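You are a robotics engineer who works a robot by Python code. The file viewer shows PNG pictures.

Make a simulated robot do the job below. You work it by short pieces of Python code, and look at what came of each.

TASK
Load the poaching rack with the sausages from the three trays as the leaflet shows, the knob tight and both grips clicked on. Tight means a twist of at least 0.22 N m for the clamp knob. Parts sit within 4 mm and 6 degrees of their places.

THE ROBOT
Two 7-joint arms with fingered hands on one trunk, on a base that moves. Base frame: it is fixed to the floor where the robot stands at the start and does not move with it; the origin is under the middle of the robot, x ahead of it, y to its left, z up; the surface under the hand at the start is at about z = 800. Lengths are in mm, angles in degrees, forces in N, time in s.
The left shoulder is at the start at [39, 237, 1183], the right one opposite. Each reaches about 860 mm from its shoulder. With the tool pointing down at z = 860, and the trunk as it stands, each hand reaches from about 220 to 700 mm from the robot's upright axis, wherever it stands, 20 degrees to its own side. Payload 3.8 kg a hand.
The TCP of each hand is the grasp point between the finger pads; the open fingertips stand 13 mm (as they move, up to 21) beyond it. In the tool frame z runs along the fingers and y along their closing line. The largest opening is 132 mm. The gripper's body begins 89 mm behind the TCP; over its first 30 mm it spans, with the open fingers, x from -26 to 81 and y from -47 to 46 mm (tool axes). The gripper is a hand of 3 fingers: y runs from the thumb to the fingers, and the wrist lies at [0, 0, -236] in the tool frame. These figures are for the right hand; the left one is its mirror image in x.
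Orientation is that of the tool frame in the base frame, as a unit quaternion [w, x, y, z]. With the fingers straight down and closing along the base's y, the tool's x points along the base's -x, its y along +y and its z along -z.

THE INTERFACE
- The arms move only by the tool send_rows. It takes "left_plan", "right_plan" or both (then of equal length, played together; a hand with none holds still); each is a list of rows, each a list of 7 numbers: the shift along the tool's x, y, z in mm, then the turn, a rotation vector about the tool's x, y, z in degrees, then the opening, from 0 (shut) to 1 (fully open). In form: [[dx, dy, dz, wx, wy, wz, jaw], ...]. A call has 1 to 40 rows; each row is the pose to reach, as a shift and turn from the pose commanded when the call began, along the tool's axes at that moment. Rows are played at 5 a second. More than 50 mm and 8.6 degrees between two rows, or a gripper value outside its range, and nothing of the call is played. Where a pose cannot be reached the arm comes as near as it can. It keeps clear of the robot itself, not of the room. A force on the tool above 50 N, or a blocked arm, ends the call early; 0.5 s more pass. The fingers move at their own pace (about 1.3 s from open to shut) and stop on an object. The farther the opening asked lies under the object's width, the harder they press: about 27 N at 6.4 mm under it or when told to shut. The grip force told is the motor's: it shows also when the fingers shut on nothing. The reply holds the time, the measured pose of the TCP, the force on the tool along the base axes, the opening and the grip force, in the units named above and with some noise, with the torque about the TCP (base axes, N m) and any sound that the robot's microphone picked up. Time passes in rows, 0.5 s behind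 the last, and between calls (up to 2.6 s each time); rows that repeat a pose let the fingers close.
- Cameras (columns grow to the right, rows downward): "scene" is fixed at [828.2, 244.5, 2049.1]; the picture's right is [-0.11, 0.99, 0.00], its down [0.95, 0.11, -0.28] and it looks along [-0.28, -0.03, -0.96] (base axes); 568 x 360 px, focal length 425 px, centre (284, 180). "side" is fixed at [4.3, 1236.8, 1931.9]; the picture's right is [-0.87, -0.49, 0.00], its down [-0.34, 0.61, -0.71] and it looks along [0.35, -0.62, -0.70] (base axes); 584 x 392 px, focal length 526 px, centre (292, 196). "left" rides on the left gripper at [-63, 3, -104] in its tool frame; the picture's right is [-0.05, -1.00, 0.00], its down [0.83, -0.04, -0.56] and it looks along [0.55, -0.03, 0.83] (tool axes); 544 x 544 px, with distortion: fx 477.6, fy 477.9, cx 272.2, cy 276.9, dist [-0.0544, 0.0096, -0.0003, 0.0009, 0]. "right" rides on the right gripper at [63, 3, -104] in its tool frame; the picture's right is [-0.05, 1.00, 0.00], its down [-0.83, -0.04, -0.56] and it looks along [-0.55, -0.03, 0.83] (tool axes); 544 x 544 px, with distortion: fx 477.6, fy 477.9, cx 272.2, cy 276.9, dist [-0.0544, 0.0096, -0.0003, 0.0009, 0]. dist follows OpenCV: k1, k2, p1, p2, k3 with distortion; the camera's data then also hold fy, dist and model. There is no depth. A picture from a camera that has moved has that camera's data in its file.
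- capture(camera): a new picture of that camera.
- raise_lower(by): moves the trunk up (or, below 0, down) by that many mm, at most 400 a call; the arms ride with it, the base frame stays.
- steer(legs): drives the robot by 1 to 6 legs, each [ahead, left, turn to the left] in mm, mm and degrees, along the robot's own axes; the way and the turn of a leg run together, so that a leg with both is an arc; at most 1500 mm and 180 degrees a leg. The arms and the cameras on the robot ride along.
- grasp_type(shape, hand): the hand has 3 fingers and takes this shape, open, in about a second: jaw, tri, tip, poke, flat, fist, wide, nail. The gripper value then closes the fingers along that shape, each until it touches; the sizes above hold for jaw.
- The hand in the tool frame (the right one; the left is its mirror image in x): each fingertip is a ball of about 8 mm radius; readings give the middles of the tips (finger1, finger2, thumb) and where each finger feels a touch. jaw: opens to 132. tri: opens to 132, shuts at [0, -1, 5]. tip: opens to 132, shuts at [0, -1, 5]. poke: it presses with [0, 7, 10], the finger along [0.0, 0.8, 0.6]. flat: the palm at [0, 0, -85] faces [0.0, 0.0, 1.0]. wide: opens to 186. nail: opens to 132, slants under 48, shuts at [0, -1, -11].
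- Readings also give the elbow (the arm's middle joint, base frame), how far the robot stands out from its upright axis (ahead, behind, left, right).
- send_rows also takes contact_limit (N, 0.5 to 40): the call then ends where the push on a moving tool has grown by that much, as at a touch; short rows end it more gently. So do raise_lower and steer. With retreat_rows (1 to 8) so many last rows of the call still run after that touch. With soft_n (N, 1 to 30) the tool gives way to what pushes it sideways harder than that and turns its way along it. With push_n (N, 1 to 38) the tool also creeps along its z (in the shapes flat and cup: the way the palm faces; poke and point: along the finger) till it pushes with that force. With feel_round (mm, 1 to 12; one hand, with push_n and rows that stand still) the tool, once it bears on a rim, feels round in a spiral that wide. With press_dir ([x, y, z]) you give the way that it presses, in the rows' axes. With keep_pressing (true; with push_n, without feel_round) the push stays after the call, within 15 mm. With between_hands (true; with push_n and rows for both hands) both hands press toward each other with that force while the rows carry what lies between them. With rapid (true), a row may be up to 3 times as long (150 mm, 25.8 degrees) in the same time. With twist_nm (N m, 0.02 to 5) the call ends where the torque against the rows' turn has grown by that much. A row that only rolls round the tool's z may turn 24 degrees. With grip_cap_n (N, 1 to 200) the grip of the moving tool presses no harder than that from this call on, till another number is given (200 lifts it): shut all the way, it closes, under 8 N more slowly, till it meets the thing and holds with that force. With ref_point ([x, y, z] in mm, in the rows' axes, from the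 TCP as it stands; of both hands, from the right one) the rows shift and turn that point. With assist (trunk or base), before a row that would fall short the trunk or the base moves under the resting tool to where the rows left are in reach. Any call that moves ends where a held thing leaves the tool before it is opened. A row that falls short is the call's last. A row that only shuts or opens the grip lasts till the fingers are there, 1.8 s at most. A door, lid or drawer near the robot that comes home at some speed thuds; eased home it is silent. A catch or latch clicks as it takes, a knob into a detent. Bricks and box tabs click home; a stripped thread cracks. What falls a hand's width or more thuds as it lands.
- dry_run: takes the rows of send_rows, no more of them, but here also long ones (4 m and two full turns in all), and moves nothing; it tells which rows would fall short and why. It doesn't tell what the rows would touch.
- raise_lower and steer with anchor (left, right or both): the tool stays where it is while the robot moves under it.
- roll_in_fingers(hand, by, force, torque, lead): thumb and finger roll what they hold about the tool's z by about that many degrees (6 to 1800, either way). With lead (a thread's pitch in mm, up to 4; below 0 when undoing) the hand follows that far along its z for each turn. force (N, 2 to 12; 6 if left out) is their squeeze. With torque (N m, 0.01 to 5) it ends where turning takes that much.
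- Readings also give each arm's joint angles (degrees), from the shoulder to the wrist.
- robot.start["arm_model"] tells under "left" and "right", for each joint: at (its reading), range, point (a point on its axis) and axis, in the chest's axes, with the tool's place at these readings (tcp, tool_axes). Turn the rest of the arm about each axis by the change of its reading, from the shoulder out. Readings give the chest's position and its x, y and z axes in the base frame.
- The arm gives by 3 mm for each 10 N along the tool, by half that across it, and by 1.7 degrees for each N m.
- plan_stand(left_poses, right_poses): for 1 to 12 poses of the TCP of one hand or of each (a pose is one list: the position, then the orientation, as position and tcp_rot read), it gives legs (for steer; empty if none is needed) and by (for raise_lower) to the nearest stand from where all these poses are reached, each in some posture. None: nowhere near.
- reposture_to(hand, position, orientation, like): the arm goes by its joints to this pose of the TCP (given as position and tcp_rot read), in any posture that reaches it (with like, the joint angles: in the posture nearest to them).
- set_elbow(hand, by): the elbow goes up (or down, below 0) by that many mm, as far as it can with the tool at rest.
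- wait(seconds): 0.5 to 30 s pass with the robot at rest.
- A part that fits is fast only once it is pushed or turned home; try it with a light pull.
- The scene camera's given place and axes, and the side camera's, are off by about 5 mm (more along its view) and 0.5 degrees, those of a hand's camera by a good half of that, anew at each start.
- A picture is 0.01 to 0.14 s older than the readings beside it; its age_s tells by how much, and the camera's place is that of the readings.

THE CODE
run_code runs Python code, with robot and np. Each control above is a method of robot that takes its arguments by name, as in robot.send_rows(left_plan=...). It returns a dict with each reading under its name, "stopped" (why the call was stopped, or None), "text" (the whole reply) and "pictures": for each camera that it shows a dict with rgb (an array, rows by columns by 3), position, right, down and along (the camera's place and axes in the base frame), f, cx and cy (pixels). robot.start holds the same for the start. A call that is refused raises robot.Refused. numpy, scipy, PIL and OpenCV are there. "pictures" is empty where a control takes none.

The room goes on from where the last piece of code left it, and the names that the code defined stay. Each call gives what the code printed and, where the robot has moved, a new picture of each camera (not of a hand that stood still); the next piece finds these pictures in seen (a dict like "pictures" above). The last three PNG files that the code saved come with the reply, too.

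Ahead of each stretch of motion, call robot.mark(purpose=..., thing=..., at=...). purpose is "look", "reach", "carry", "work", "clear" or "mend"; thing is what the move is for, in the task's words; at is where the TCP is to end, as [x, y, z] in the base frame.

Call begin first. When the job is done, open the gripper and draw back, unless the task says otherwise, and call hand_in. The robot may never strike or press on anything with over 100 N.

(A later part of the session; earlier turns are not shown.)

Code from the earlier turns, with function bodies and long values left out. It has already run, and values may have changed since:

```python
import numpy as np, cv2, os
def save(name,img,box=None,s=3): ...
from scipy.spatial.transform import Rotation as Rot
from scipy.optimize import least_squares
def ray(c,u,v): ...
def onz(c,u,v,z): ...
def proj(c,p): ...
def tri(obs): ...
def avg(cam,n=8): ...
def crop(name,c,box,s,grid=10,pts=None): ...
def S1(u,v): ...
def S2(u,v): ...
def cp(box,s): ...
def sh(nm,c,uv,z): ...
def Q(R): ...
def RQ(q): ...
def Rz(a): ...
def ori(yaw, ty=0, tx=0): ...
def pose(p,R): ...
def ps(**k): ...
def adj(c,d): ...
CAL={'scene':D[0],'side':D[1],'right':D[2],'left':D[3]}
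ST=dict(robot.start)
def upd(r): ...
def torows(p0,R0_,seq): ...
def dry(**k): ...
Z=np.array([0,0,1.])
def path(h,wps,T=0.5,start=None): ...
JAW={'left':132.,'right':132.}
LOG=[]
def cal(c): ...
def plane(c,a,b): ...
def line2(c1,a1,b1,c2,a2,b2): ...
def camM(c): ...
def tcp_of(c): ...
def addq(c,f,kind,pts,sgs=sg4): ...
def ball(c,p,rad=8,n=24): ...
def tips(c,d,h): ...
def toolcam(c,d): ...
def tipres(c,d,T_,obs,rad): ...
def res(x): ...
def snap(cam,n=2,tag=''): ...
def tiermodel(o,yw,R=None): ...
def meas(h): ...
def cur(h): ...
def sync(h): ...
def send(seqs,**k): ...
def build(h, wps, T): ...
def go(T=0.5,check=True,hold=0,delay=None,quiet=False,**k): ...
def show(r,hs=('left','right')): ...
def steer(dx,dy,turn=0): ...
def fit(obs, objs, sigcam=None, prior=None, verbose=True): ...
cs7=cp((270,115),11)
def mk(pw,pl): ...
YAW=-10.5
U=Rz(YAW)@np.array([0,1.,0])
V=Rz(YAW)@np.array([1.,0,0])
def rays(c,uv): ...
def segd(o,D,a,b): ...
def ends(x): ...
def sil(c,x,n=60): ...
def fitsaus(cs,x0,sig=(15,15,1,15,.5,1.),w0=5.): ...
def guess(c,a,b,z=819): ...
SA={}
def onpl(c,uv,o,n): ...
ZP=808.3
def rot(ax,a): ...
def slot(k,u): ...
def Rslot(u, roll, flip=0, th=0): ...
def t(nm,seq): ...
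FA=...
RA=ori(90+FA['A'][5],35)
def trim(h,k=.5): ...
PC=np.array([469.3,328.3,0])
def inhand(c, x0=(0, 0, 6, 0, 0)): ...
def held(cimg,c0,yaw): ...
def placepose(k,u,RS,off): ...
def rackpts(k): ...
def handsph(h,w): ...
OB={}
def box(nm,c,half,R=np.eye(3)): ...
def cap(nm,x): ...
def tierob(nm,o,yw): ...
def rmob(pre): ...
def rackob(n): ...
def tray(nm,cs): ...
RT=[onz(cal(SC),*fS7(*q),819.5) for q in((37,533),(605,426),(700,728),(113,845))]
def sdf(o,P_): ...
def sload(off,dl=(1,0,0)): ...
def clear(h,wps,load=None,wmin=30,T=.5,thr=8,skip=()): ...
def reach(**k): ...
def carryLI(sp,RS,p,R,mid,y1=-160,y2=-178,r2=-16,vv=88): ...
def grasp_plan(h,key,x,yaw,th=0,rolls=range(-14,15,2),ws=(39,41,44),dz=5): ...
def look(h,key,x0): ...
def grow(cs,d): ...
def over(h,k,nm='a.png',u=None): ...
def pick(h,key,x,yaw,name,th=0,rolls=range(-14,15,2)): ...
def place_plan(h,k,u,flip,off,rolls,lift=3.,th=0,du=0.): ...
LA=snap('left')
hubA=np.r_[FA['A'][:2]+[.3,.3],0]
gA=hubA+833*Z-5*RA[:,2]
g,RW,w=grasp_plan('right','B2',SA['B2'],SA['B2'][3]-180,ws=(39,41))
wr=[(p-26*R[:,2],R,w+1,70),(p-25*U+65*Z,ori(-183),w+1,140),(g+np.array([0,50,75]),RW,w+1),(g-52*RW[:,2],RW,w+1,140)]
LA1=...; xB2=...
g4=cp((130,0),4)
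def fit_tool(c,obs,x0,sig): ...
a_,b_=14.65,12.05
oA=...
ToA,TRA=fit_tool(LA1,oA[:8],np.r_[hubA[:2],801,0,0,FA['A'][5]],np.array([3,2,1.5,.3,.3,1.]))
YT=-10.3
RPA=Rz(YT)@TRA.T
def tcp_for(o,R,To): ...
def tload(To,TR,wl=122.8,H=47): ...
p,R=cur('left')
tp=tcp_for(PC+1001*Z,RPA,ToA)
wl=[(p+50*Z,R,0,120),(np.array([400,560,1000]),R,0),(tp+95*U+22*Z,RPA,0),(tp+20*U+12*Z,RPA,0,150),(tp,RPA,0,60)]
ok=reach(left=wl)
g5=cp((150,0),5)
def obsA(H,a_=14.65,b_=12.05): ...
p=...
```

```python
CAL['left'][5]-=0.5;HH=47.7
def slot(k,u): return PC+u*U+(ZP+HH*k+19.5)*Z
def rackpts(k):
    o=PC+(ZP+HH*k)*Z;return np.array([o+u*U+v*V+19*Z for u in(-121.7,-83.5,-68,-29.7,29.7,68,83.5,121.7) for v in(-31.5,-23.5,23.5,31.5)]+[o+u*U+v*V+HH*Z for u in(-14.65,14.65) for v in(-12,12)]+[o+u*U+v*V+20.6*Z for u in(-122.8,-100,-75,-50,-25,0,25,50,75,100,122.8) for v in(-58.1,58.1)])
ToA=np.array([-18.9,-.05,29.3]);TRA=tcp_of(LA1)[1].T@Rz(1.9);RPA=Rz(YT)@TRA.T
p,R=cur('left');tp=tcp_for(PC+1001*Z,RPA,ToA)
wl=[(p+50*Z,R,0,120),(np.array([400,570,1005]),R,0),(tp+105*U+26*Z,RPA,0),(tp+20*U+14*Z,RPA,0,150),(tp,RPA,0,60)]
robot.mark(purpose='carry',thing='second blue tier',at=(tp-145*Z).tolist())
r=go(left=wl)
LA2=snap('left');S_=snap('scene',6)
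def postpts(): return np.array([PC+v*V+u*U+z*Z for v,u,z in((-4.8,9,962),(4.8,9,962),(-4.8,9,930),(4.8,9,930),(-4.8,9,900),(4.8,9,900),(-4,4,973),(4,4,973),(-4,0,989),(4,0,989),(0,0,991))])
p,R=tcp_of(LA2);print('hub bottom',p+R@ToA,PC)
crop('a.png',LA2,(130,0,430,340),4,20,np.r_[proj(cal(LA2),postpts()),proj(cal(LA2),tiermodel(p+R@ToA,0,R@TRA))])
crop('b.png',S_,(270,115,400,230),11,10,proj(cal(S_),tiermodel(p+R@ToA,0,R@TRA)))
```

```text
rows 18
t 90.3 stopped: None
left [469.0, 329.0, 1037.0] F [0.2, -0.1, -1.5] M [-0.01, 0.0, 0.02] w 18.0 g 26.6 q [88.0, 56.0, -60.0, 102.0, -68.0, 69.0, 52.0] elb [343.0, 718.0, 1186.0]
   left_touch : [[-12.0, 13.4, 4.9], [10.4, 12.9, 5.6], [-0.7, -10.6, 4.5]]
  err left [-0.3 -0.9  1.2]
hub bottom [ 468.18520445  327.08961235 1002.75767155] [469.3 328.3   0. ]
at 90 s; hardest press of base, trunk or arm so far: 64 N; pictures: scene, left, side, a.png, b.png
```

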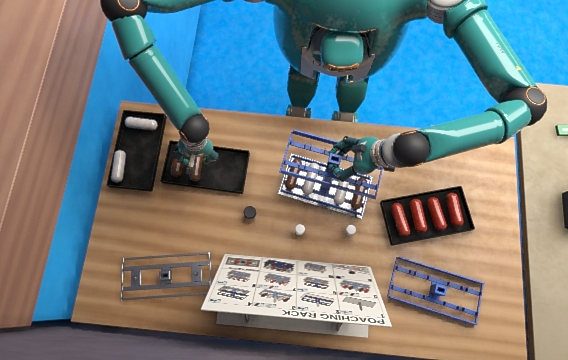

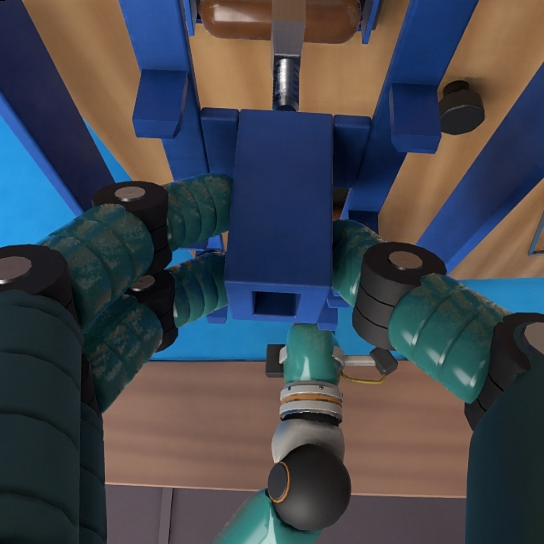

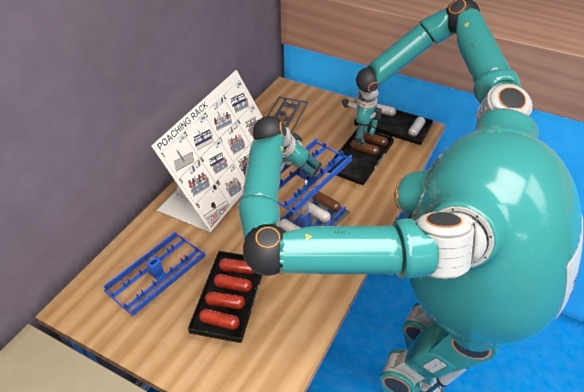

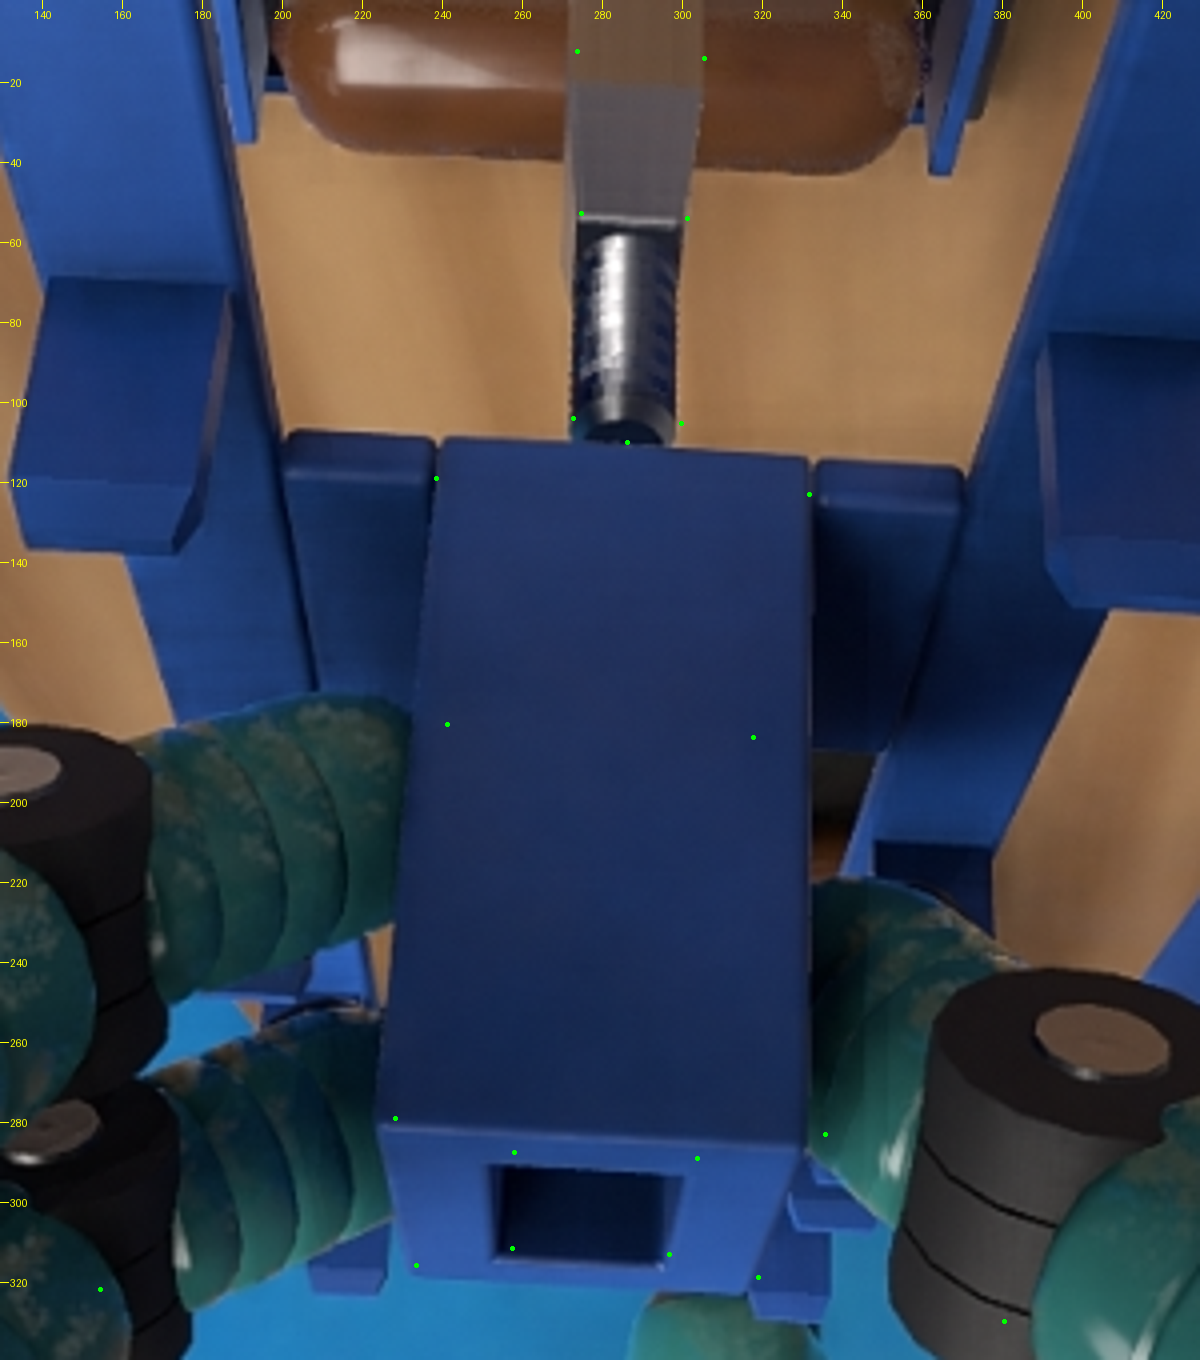

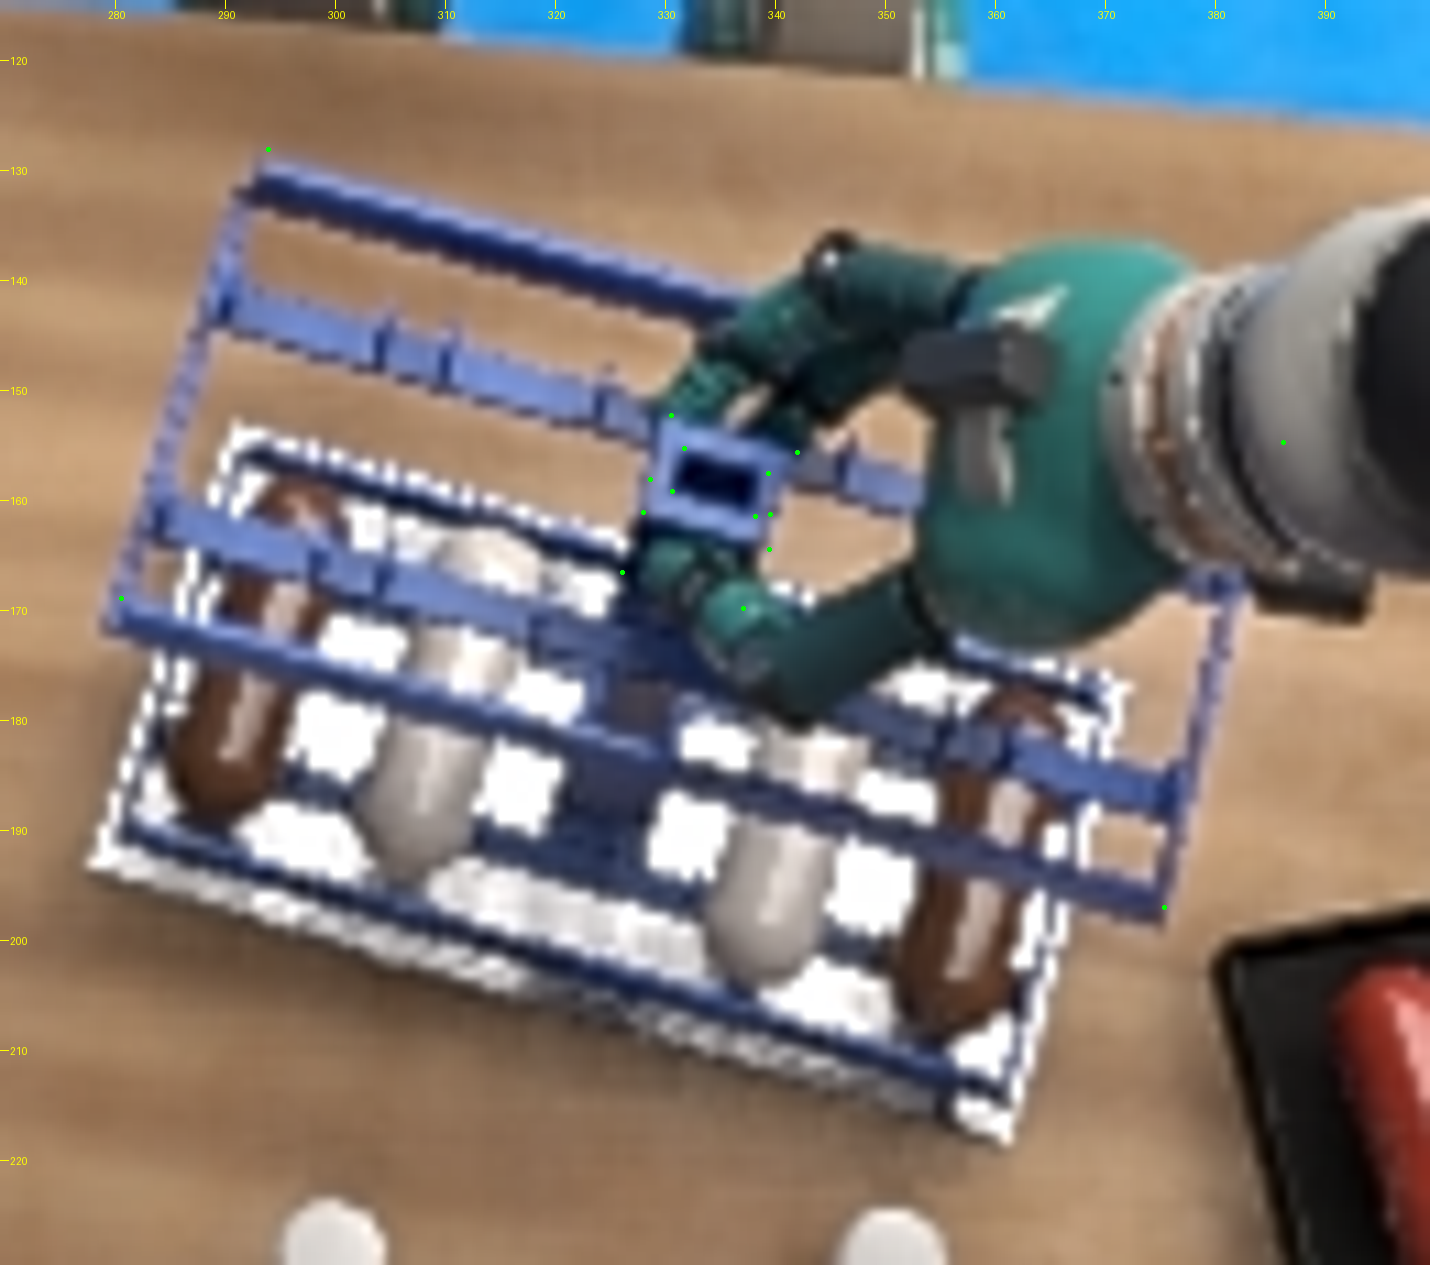

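```python
H=48;a_,b_=14.65,12.05;pw,pl=67.3,129
ob=[(LA2,'T',(-b_,a_,H),g4(378,1127),.5),(LA2,'T',(b_,a_,H),g4(808,1147),.5),(LA2,'T',(b_,-a_,H),g4(744,1293),.5),(LA2,'T',(-b_,-a_,H),g4(404,1276),.5),(LA2,'T',(-b_,a_,0),g4(439,436),.5),(LA2,'T',(b_,a_,0),g4(811,457),.5),
(LA2,'P',((0,0,170),(0,0,10)),g4(625,330),.3),(LA2,'P',((-4.8,9,150),(0,0,10)),g4(574,40),.4),(LA2,'P',((4.8,9,150),(0,0,10)),g4(702,40),.4),
(S_,'P',(-pw,-pl,0),cs7(233,423),.3),(S_,'P',(pw,pl,0),cs7(1011,1144),.3),(S_,'P',(pw,-pl,0),cs7(89,866),.3),(S_,'P',(-pw,pl,0),cs7(1133,684),.5),(S_,'T',(0,0,48),cs7(716,481),.15),(S_,'T',(-58.1,-122.8,20.6),cs7(257,158),.5),(S_,'T',(58.1,126,0),cs7(1166,930),.5),(S_,'T',(58.1,-126,0),cs7(100,632),.5)]
F=fit(ob,{'P':(np.array([469.3,328.3,808.3,0,0,-10.5]),np.array([3,3,.5,.02,.02,1])),'T':(np.array([468.2,327.1,1002.7,0,0,-10.3]),np.array([3,3,1.5,.5,.5,1]))})
d=F['P'][:3]-F['T'][:3];print('post-tier: v',d@V,'u',d@U)
```

```text
P [469.17 328.05 808.37  -0.     0.   -10.47]
T [ 468.62  327.13 1002.49   -0.47   -1.02   -9.78]
E [[ 0.19  0.1   0.18  0.11  0.13 -0.27]
 [ 0.66 -0.22  0.6   0.    0.04  0.02]] 
res [-0.8 -0.1  0.5  1.5  2.  -0.3  0.  -1.   0.1 -0.  -1.   0.1 -0.1 -0.5  0.7  0.6  0.  -0.5 -0.1  0.7  0.5 -0.6  0.1  0.  -0.   0.3 -0.3 -1.5  0.2  0.6 -0.6]
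post-tier: v 0.37995318796960803 u 1.0067238077028182
at 90 s; hardest press of base, trunk or arm so far: 64 N; pictures: none, as the robot has not moved
```

```python
p,R=cur('left');R=Rz(-.5)@rot(U,.5)@R;p1=p+.5*V+.4*U
def thread(h,p1,R,drop_total,first=62):
    r=go(**{h:[(p1-5*Z,R,0,25),(p1-first*Z,R,0,25)]},T=.2,contact_limit=6)
    if r['stopped']: return r
    F_=np.array(r[h+'_contact_force'])
    if np.linalg.norm(F_[:2])>5: return r
    if drop_total-10>first+5:
        r=go(**{h:[(p1-(drop_total-10)*Z,R,0,70)]},T=.4)
        if r['stopped']: return r
    return go(**{h:[(p1-(drop_total+10)*Z,R,0,12)]},T=.1,contact_limit=4)
r=thread('left',p1,R,1001-856)
LA3=snap('left');p,R=tcp_of(LA3);print('hub bottom',p+R@ToA)
crop('a.png',LA3,(0,0,544,470),2,20)
```

```text
rows 14
t 93.5 stopped: None
left [470.2, 329.5, 974.4] F [0.1, 0.0, -0.5] M [0.01, 0.0, -0.01] w 17.8 g 26.7 q [82.0, 54.0, -63.0, 102.0, -72.0, 65.0, 49.0] elb [344.0, 720.0, 1154.0]
   left_touch : [[-12.7, 12.0, 5.0], [11.1, 12.5, 4.6], [-0.1, -12.8, 3.9]]
  err left [ 0.4 -0.7  0.6]
rows 8
t 95.4 stopped: None
left [470.3, 330.5, 900.2] F [0.5, -0.6, -0.7] M [-0.03, 0.03, -0.03] w 17.4 g 26.9 q [76.0, 51.0, -66.0, 100.0, -77.0, 60.0, 45.0] elb [336.0, 718.0, 1117.0]
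   left_touch : [[-12.3, 11.3, 4.4], [10.4, 11.2, 5.5], [-0.4, -12.9, 4.3]]
  err left [ 0.5  0.3 -0.6]
rows 9
t 97.2 stopped: stopped in row 7 (left hand): the force on the tool changed by as much as was asked; the commanded pose now lies on the row's line, as far along as the tool got
left [469.3, 329.6, 891.6] F [0.9, -0.8, 0.2] M [0.03, 0.01, -0.01] w 17.4 g 26.2 q [75.0, 50.0, -67.0, 99.0, -78.0, 59.0, 45.0] elb [339.0, 718.0, 1109.0]
   left_touch : [[-12.5, 12.5, 5.3], [11.1, 12.3, 4.9], [-0.7, -12.5, 4.2]]
   stopped in row 7 (left hand) : the force on the tool changed by as much as was asked; the commanded pose now lies on the row's line, as far along as the tool got
  err left [0. 0. 0.]
hub bottom [468.98673692 328.9566988  856.06738458]
at 97 s; hardest press of base, trunk or arm so far: 64 N; pictures: scene, left, side, a.png
```

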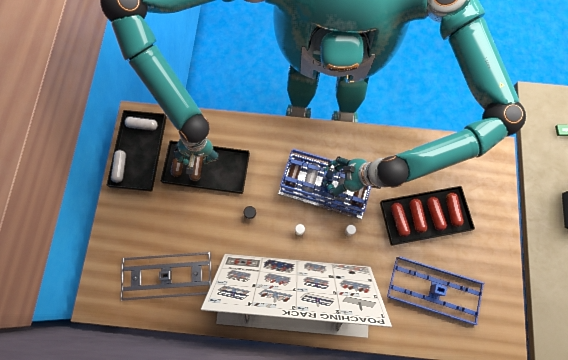

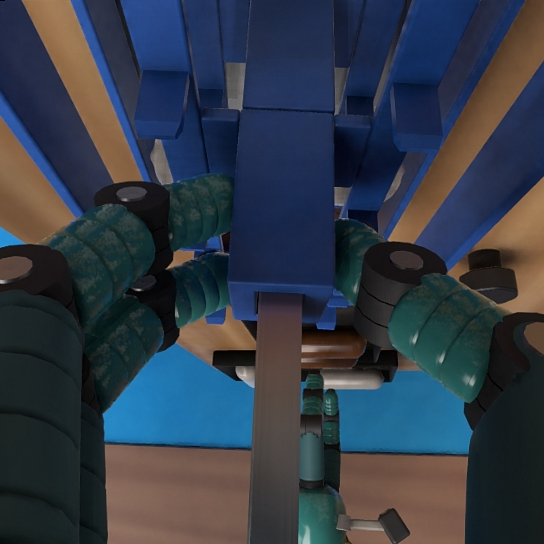

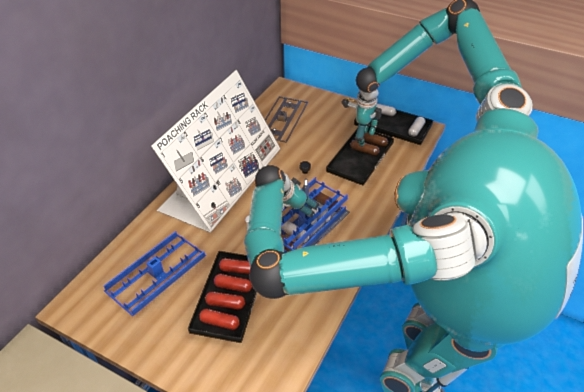

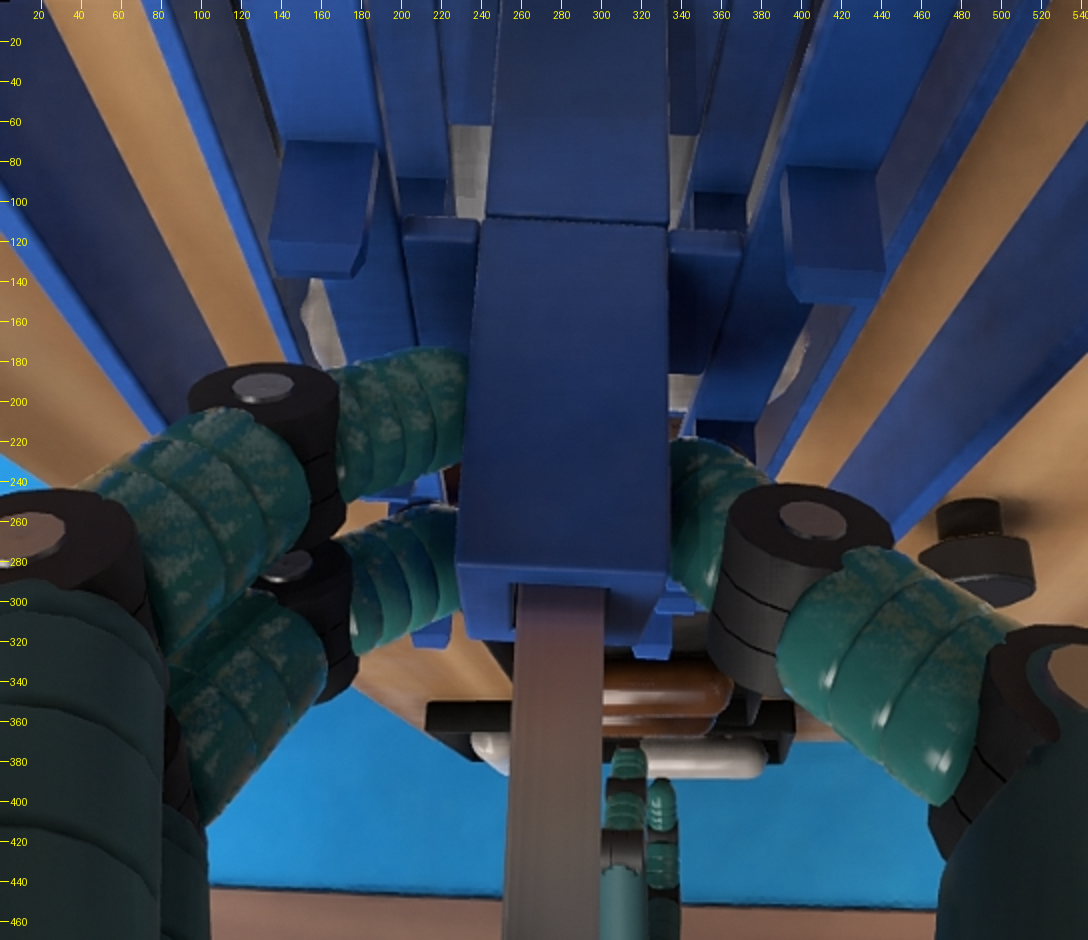

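```python
HH=47.8
def rackob(n):
    box('post',PC+897*Z,(4.8,9,95),Rz(YAW));box('plate',PC+804.5*Z,(67,129,3.8),Rz(YAW))
    for k in range(n): tierob('T%d'%k,PC+(ZP+HH*k)*Z,YAW)
rackob(2);tray('rtray',grow(RT,1.0))
def pick(h,key,x,yaw,name,th=0,rolls=range(-14,15,2),other=None,delay=None):
    trim(h,.5);x=x.copy();x[2]=(x[2]+820.3)/2
    g,RW,w=grasp_plan(h,key,x,yaw,th,rolls,ws=(ST[h+'_width']-1.5,));j=JAW[h]
    robot.mark(purpose='reach',thing=name,at=g.tolist())
    r=go(**{h:[(g-22*RW[:,2],RW,j,80),(g,RW,j,45),('grip',0,2)]},**(other or {}),T=.3 if not other else .4,grip_cap_n=12,delay=delay);RG=snap(h);off,dl,xx=held(RG,x[:3],x[3]);OB.pop(key)
    assert not r['stopped'] and 26<r[h+'_width']<34 and abs(off[0])<5
    return off,dl
g,RW,w=grasp_plan('left','R4',SA['R4'],SA['R4'][3],ws=(39,41))
p,R=cur('left')
wl=[('grip',42,2),(p-45*R[:,2],R,42,110),(p-70*R[:,2]+70*U+10*Z,ori(65,25),42),(g+np.array([-5,-50,95]),RW,40),(g-52*RW[:,2],RW,40,140)]
a=clear('left',wl,T=.4,thr=15,wmin=24);ok=reach(left=wl)
assert ok
off,dl=pick('right','B2',xB2,xB2[3]-180,'brown sausage',other={'left':wl})
xR4,n=look('left','R4',SA['R4'])
```

```text
grasp R4 clear -1.4 roll 2 open 39 shift 0
clear 19 rows [(-0.5, 'hand', 'T1 hub', 1), (6.7, 'hand', 'post', 1), (10.4, 'hand', 'T1 pin-1_29', 3), (13.1, 'hand', 'T1 rail-1', 1), (14.1, 'hand', 'T1 wall-1', 2)]
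every row is in reach
grasp B2 clear 3.1 roll -10 open 38 shift 0
rows 19
t 101.5 stopped: None
left [499.9, 710.7, 877.2] F [-0.8, -0.6, 0.4] M [0.0, -0.01, -0.01] w 39.1 g 0.1 q [68.0, 81.0, -65.0, 94.0, -88.0, 76.0, -49.0] elb [229.0, 832.0, 1177.0]
right [455.0, -65.8, 824.5] F [0.1, -0.5, 0.2] M [-0.02, -0.01, 0.02] w 28.6 g 12.4 q [104.0, 76.0, -123.0, 107.0, 87.0, -55.0, 139.0] elb [272.0, -162.0, 1251.0]
   right_touch : [[10.4, 15.7, 3.8], [-12.7, 15.8, 4.9], [0.6, -16.6, 4.6]]
  err left [-1.4 -0.7  0.2]
  err right [ 0.3  0.9 -0.1]
held [453.6 -67.  819.7   2.2  16.5  35.3] 0.25 53 tool [-0.8 -0.5  5.1] [ 1.    -0.004 -0.   ]
R4 seen [498.9 711.9 818.4  13.2  16.5  35.3] 0.24 60 shift [-2.9  2.4]
at 101 s; hardest press of base, trunk or arm so far: 64 N; pictures: scene, right, left, side, look.png
```

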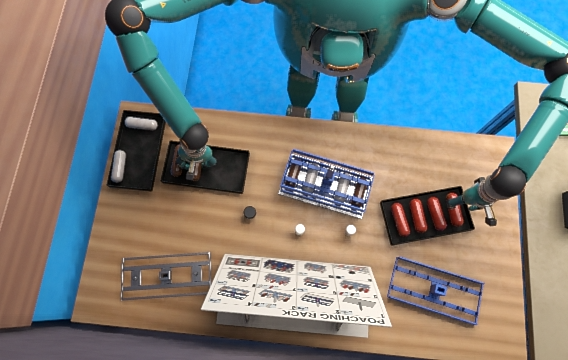

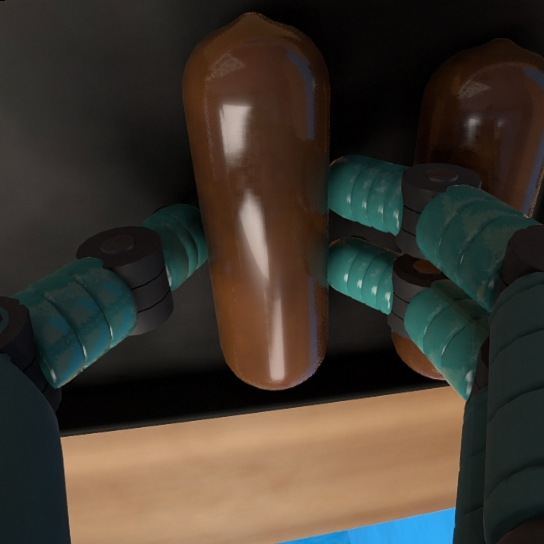

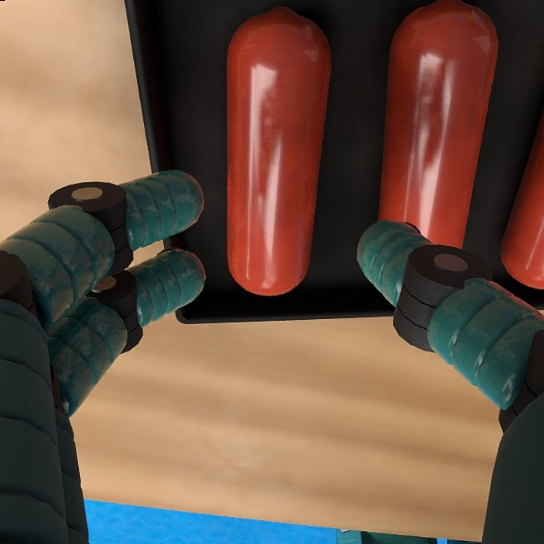

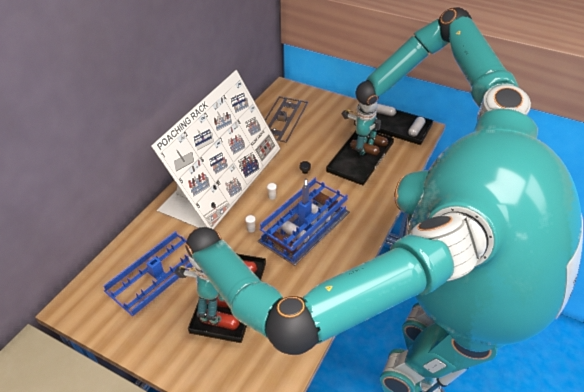

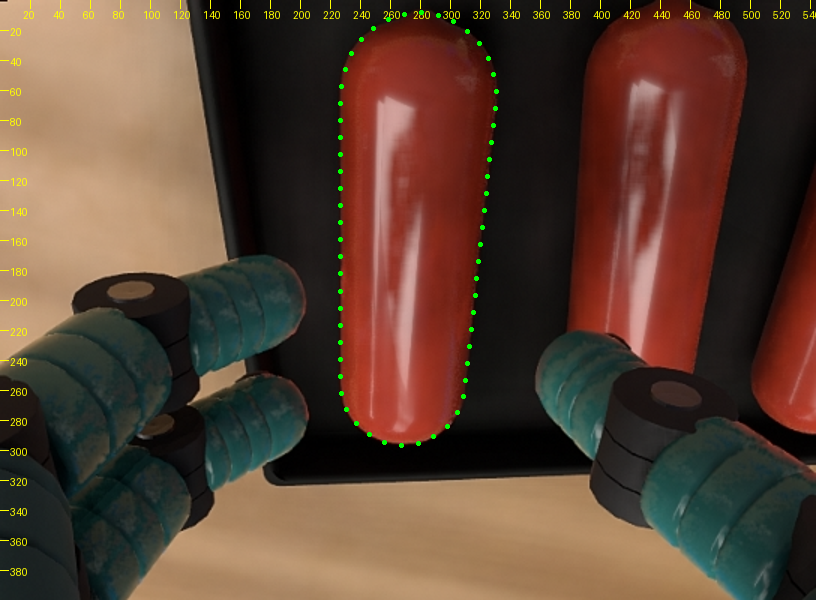

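```python
ci=LOG[-1];cc=cal(ci)
sh_=np.r_[xR4[:2]-SA['R4'][:2],0]
x3,e,n=fitsaus([ci],np.r_[SA['R3'][:3]+sh_,SA['R3'][3:]],(5,5,.5,3,.1,.2));print(x3.round(1),e,n)
for k in('R1','R2'): SA[k][:3]+=sh_;cap(k,SA[k])
SA['R3']=x3;cap('R3',x3);RT=[q+sh_ for q in RT];tray('rtray',grow(RT,1.0))
for q in((124,0),(147,130),(176,315)): P_=onz(cc,*q,820);print(min(sdf(OB['rtray%d'%i],P_[None])[0] for i in range(4)),P_,[round(sdf(OB['rtray%d'%i],(P_+3*np.array([.25,-.97,0])-5*Z)[None])[0],1) for i in range(4)])
offR,dlR=off,dl
RS,sp=place_plan('right',1,48.8,-180,offR,range(26,35,2),lift=2.5,du=1.)
p,R=cur('right')
def carryLI(sp,RS,p,R,y1=-160,y2=-174,r2=-14,vv=88):
    zz=max(915,sp[2]+55)
    return [(p+55*Z,R,0,130),(np.array([400,130,zz]),ori(-168),0),(PC-(vv+8)*V-40*U+zz*Z,ori(y1),0),(PC-vv*V+74*U+zz*Z,rot(V,r2)@ori(y2),0),(sp+12*U-10*V+54*Z,RS,0,150),(sp+32*Z,RS,0,110)]
car=carryLI(sp,RS,p,R);fin=[(sp+2.5*Z,RS,0,25),('grip',35,2)]
a=clear('right',car+fin,sload(offR,dlR),thr=15,skip=('B1','table'));ok=reach(right=car+fin)
```

```text
[517.5 659.7 820.   19.2  16.3  35.3] 0.18060476253054958 43
0.5523041070522621 [538.94045721 769.1432423  820.        ] [np.float64(119.6), np.float64(-0.6), np.float64(8.7), np.float64(248.3)]
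0.0 [502.17296218 756.8981176  820.        ] [np.float64(80.9), np.float64(0.2), np.float64(47.5), np.float64(247.1)]
0.5584928674721485 [426.5211512  734.01554081 820.        ] [np.float64(1.9), np.float64(-0.6), np.float64(126.5), np.float64(246.8)]
place clear 4.5 roll 34 (T1 hub)
clear 29 rows [(0.2, 'load', 'T1 pin1_68', 29), (0.4, 'load', 'T1 pin-1_68', 29), (2.1, 'load', 'T1 pin-1_29', 29), (2.2, 'load', 'T1 pin1_29', 27), (2.4, 'load', 'T1 rail1', 27), (2.6, 'load', 'T1 rail-1', 29), (3.5, 'load', 'T1 wall1', 27), (3.6, 'load', 'T1 wall-1', 29), (4.3, 'hand', 'T1 hub', 29), (10.5, 'hand', 'T1 pin1_29', 27)]
every row is in reach
at 101 s; hardest press of base, trunk or arm so far: 64 N; pictures: scene, side
```

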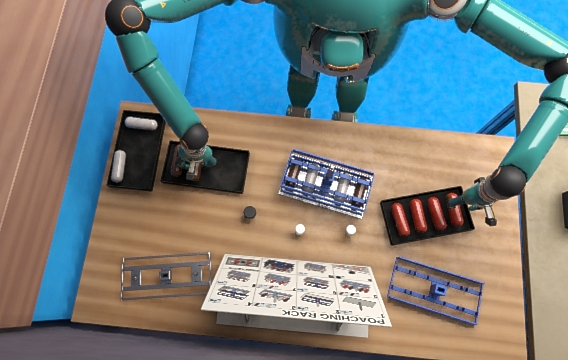

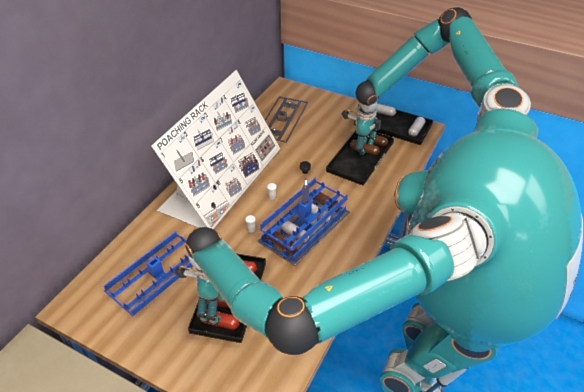

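```python
RS,sp=place_plan('right',1,48.8,-180,offR,[32],lift=2.5,du=.8)
car=carryLI(sp,RS,*cur('right'))
trim('left',.5);x=xR4.copy();x[2]=(x[2]+820.3)/2
g,RW,w=grasp_plan('left','R4',x,x[3],0,ws=(ST['left_width']-1.5,));j=JAW['left']
robot.mark(purpose='carry',thing='brown sausage',at=sp.tolist())
r=go(right=car,left=[(g-22*RW[:,2],RW,j,70),(g,RW,j,35),('grip',0,2)],grip_cap_n=12)
offL,dlL,xx=held(snap('left'),x[:3],x[3]);OB.pop('R4')
ci=over('right',1)
```

```text
place clear 3.6 roll 32 (T1 hub)
grasp R4 clear -0.6 roll 2 open 37 shift 0
rows 21
t 106.0 stopped: None
left [501.1, 713.0, 825.4] F [-0.1, -0.6, 0.0] M [-0.01, 0.0, -0.01] w 27.6 g 12.1 q [64.0, 77.0, -67.0, 90.0, -91.0, 70.0, -50.0] elb [234.0, 828.0, 1152.0]
right [482.3, 380.8, 913.2] F [-0.2, 0.1, -1.1] M [0.0, 0.02, -0.03] w 28.5 g 12.0 q [113.0, -10.0, -110.0, 30.0, 115.0, -103.0, 158.0] elb [332.0, 272.0, 1182.0]
   left_touch : [[-11.6, 15.4, 5.8], [11.4, 17.0, 4.8], [-0.3, -17.1, 3.4]]
   right_touch : [[11.3, 15.6, 3.7], [-12.3, 16.3, 3.7], [-0.1, -16.7, 4.6]]
  err left [2.3 0.9 1. ]
  err right [2.8 1.6 1. ]
held [498.7 711.3 820.6  13.9  16.5  35.3] 0.29 53 tool [ 0.5 -0.7  4.1] [ 1.    -0.014 -0.003]
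at 110 s; hardest press of base, trunk or arm so far: 64 N; pictures: scene, right, left, side, a.png
```

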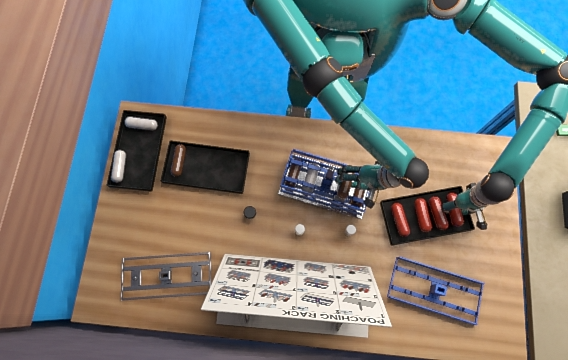

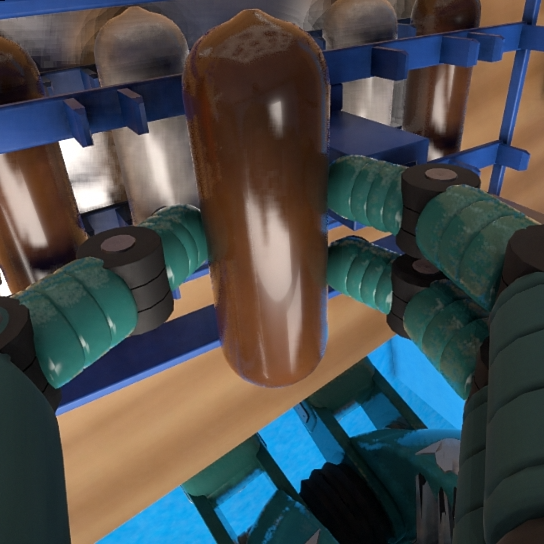

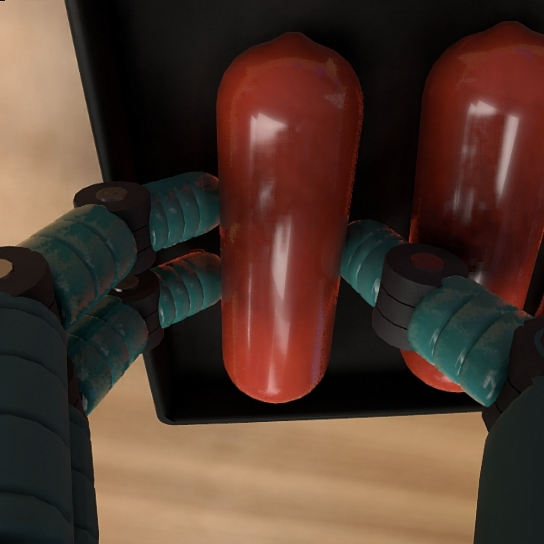

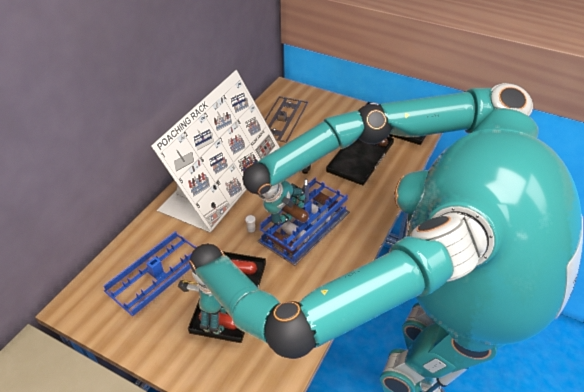

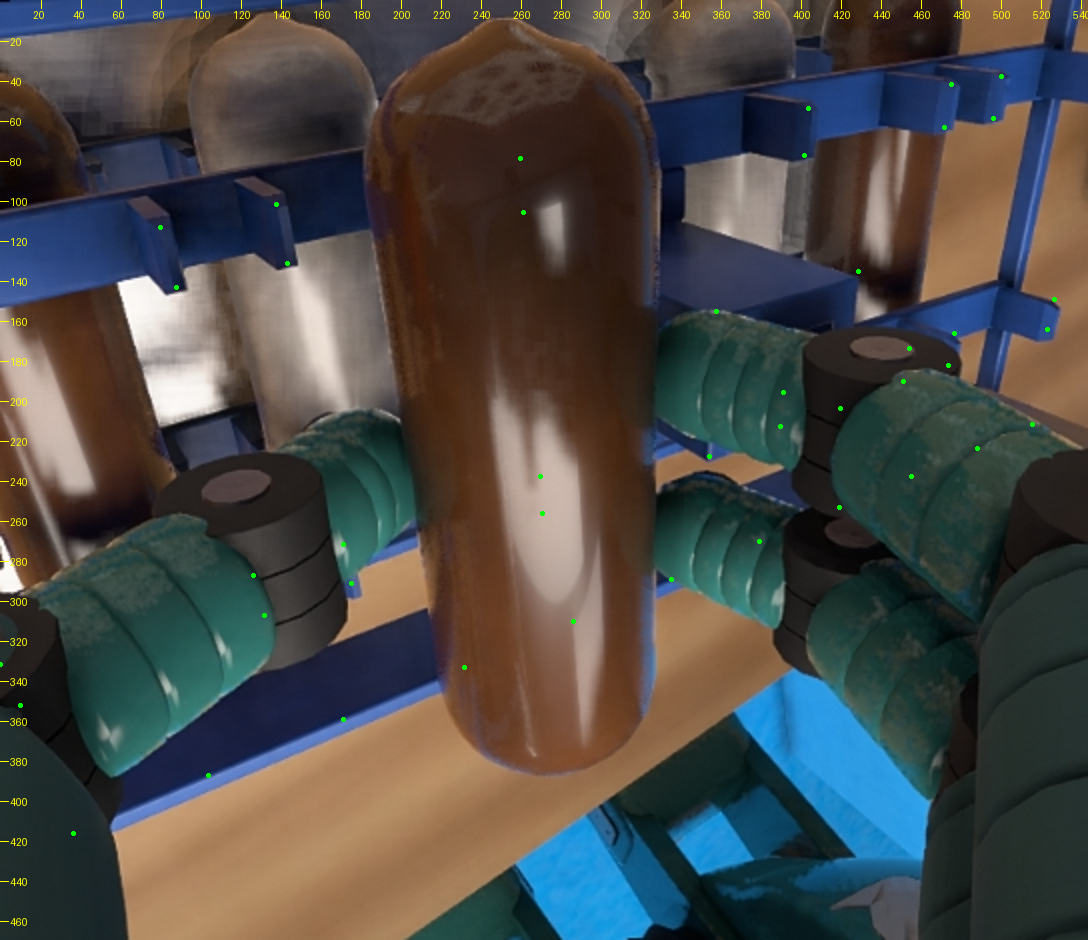

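```python
trim('right',.5)
r=go(right=[(sp-.5*V+2.5*Z,RS,0,25),('grip',35.5,2)],T=0.2,contact_limit=5)
ci=over('right',1,u=48.8);cap('s1LI',np.r_[slot(1,48.8),YAW,16.5,35.3])
g,RW,w=grasp_plan('right','B1',SA['B1'],SA['B1'][3],ws=(39,41))
p,R=cur('right');zz=950
wr=[(p-24*R[:,2],R,w+1,60),(p+14*U-15*V+56*Z,R,w+1,140),(PC-62*V+70*U+zz*Z,rot(V,-14)@ori(-174),w+1),(PC-75*V-40*U+zz*Z,ori(-155),w+1),(np.array([420,50,950]),ori(-85),w+1),(g+np.array([0,20,85]),RW,w+1),(g-52*RW[:,2],RW,w+1,140)]
a=clear('right',wr,T=.4,thr=15)
RSL,spL=place_plan('left',1,102.6,0,offL,range(0,17,2),du=.5)
pl_,Rl_=cur('left')
wl=[(pl_+60*Z,Rl_,0,130),(spL+110*U+75*Z,RSL,0),(spL+15*U+60*Z,RSL,0,150),(spL+32*Z,RSL,0,110)]
b=clear('left',wl+[(spL+3*Z,RSL,0,25),('grip',36,2)],sload(offL,dlL),T=.4,thr=15,skip=('table','R3','rtray'))
sr=build('right',wr,.4);sl=build('left',wl,.4)
for dly in(8,11):
    ds=[]
    for i in range(len(sr)):
        a_=sr[i];b_=sl[int(np.clip(i-dly,0,len(sl)-1))];A=handsph('right',40);B=handsph('left',33)
        PA=a_[0]+A[:,:3]@a_[1].T;PB=b_[0]+B[:,:3]@b_[1].T;ds.append((np.linalg.norm(PA[:,None]-PB[None],axis=2)-A[:,3:]-B[:,3]).min())
    print(dly,len(sr),len(sl),np.round(ds))
ok=reach(right=wr,left=[('grip',0,9)]+wl)
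```

```text
rows 10
t 115.9 stopped: None
right [479.8, 377.6, 882.6] F [-0.2, -0.6, 0.3] M [0.01, -0.02, 0.02] w 34.0 g 0.1 q [109.0, -13.0, -111.0, 27.0, 113.0, -102.0, 157.0] elb [322.0, 282.0, 1159.0]
   left_mean force : [0.07, -0.3, -0.18]
   left_touch : [[-11.9, 16.2, 4.6], [10.9, 15.8, 5.1], [-0.2, -17.3, 3.9]]
   right_mean force : [0.16, 0.15, 0.04]
  err right [ 0.7 -1.7 -0.1]
grasp B1 clear 3.5 roll 10 open 39 shift 0
clear 33 rows [(1.0, 'hand', 's1LI', 1), (3.7, 'hand', 'T1 hub', 1), (10.4, 'hand', 'post', 1), (12.6, 'hand', 'T1 pin1_29', 1), (12.9, 'hand', 'T1 pin-1_29', 1), (13.0, 'hand', 'T1 pin1_83', 1), (13.6, 'hand', 'T1 pin-1_83', 1), (13.9, 'hand', 'T1 pin1_68', 1), (14.0, 'hand', 'T1 rail1', 1), (14.5, 'hand', 'T1 pin-1_68', 1)]
place clear 3.3 roll 8 (T1 pin1_121)
clear 22 rows [(0.4, 'load', 'T1 pin1_121', 22), (1.1, 'load', 'T1 pin-1_121', 20), (1.4, 'load', 'T1 pin-1_83', 22), (2.0, 'hand', 'T1 pin1_121', 19), (2.0, 'load', 'T1 pin1_83', 20), (2.9, 'hand', 's1LI', 21), (2.9, 'load', 'T1 rail1', 22), (3.0, 'hand', 'T1 pin-1_121', 19), (3.1, 'load', 'T1 rail-1', 20), (3.6, 'load', 'T1 wall-1', 20)]
8 33 14 [123. 119. 116. 118. 131. 153. 177. 213. 260. 300. 330. 331. 315. 295. 277. 264. 260. 260. 263. 270. 281. 295. 310. 326. 343. 353. 365. 377. 391. 405. 416.
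 424. 426.]
11 33 14 [123. 119. 116. 118. 131. 153. 177. 213. 260. 300. 330. 353. 374. 394. 396. 381. 364. 351. 342. 335. 324. 314. 315. 327. 343. 353. 365. 377. 391. 405. 416.
 424. 426.]
right hand would fall short: row 30, 31, 32, 33, 34 (row 30: joint 6, 7 at its end (1 is at the shoulder); short by 5.0 mm and 156.0 degrees; another posture of the arm reaches the last pose; with assist the robot looks for a place from which the rows are in reach)
at 116 s; hardest press of base, trunk or arm so far: 64 N; pictures: scene, right, side, a.png
```

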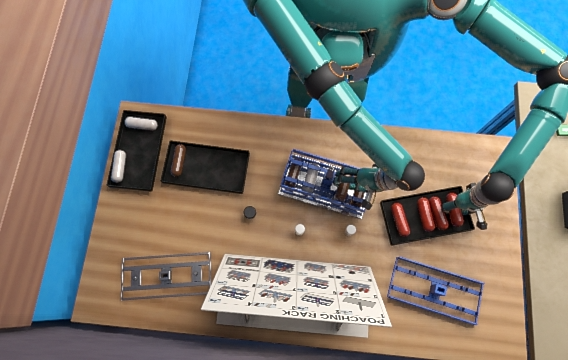

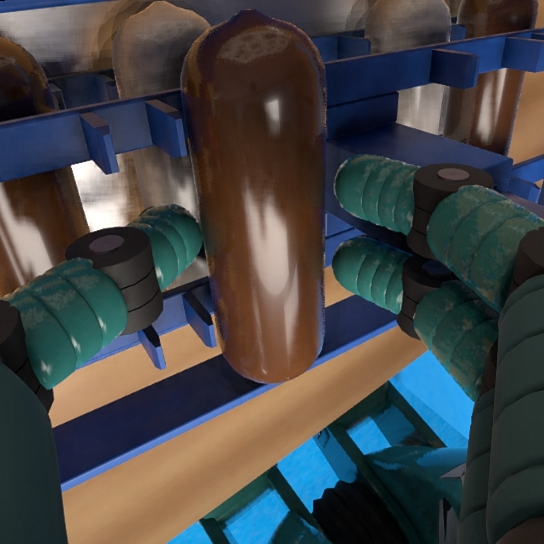

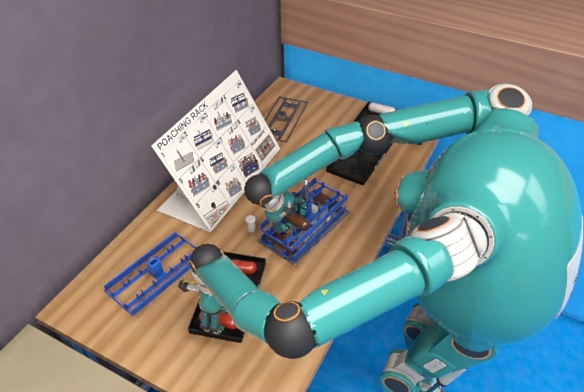

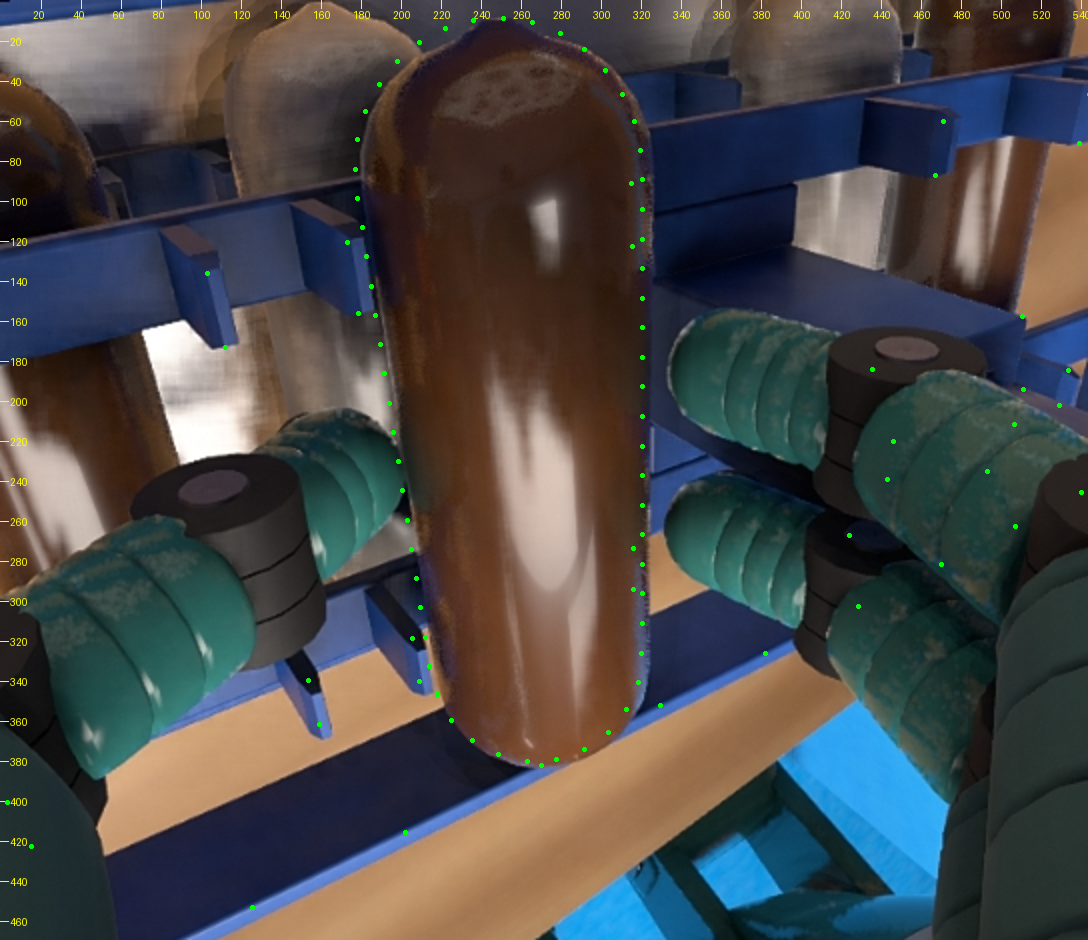

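```python
S_=snap('scene',4);D_=snap('side',3);L_=snap('left')
pts=np.concatenate([sil(cal(S_),SA[k],24)[0] for k in('R1','R2','R3')]+[proj(cal(S_),RT)])
crop('a.png',S_,(370,170,500,260),10,10,pts);crop('b.png',L_,(0,0,544,470),2,20,sil(cal(L_),SA['R3'])[0])
```

```text
at 116 s; hardest press of base, trunk or arm so far: 64 N; pictures: a.png, b.png
```

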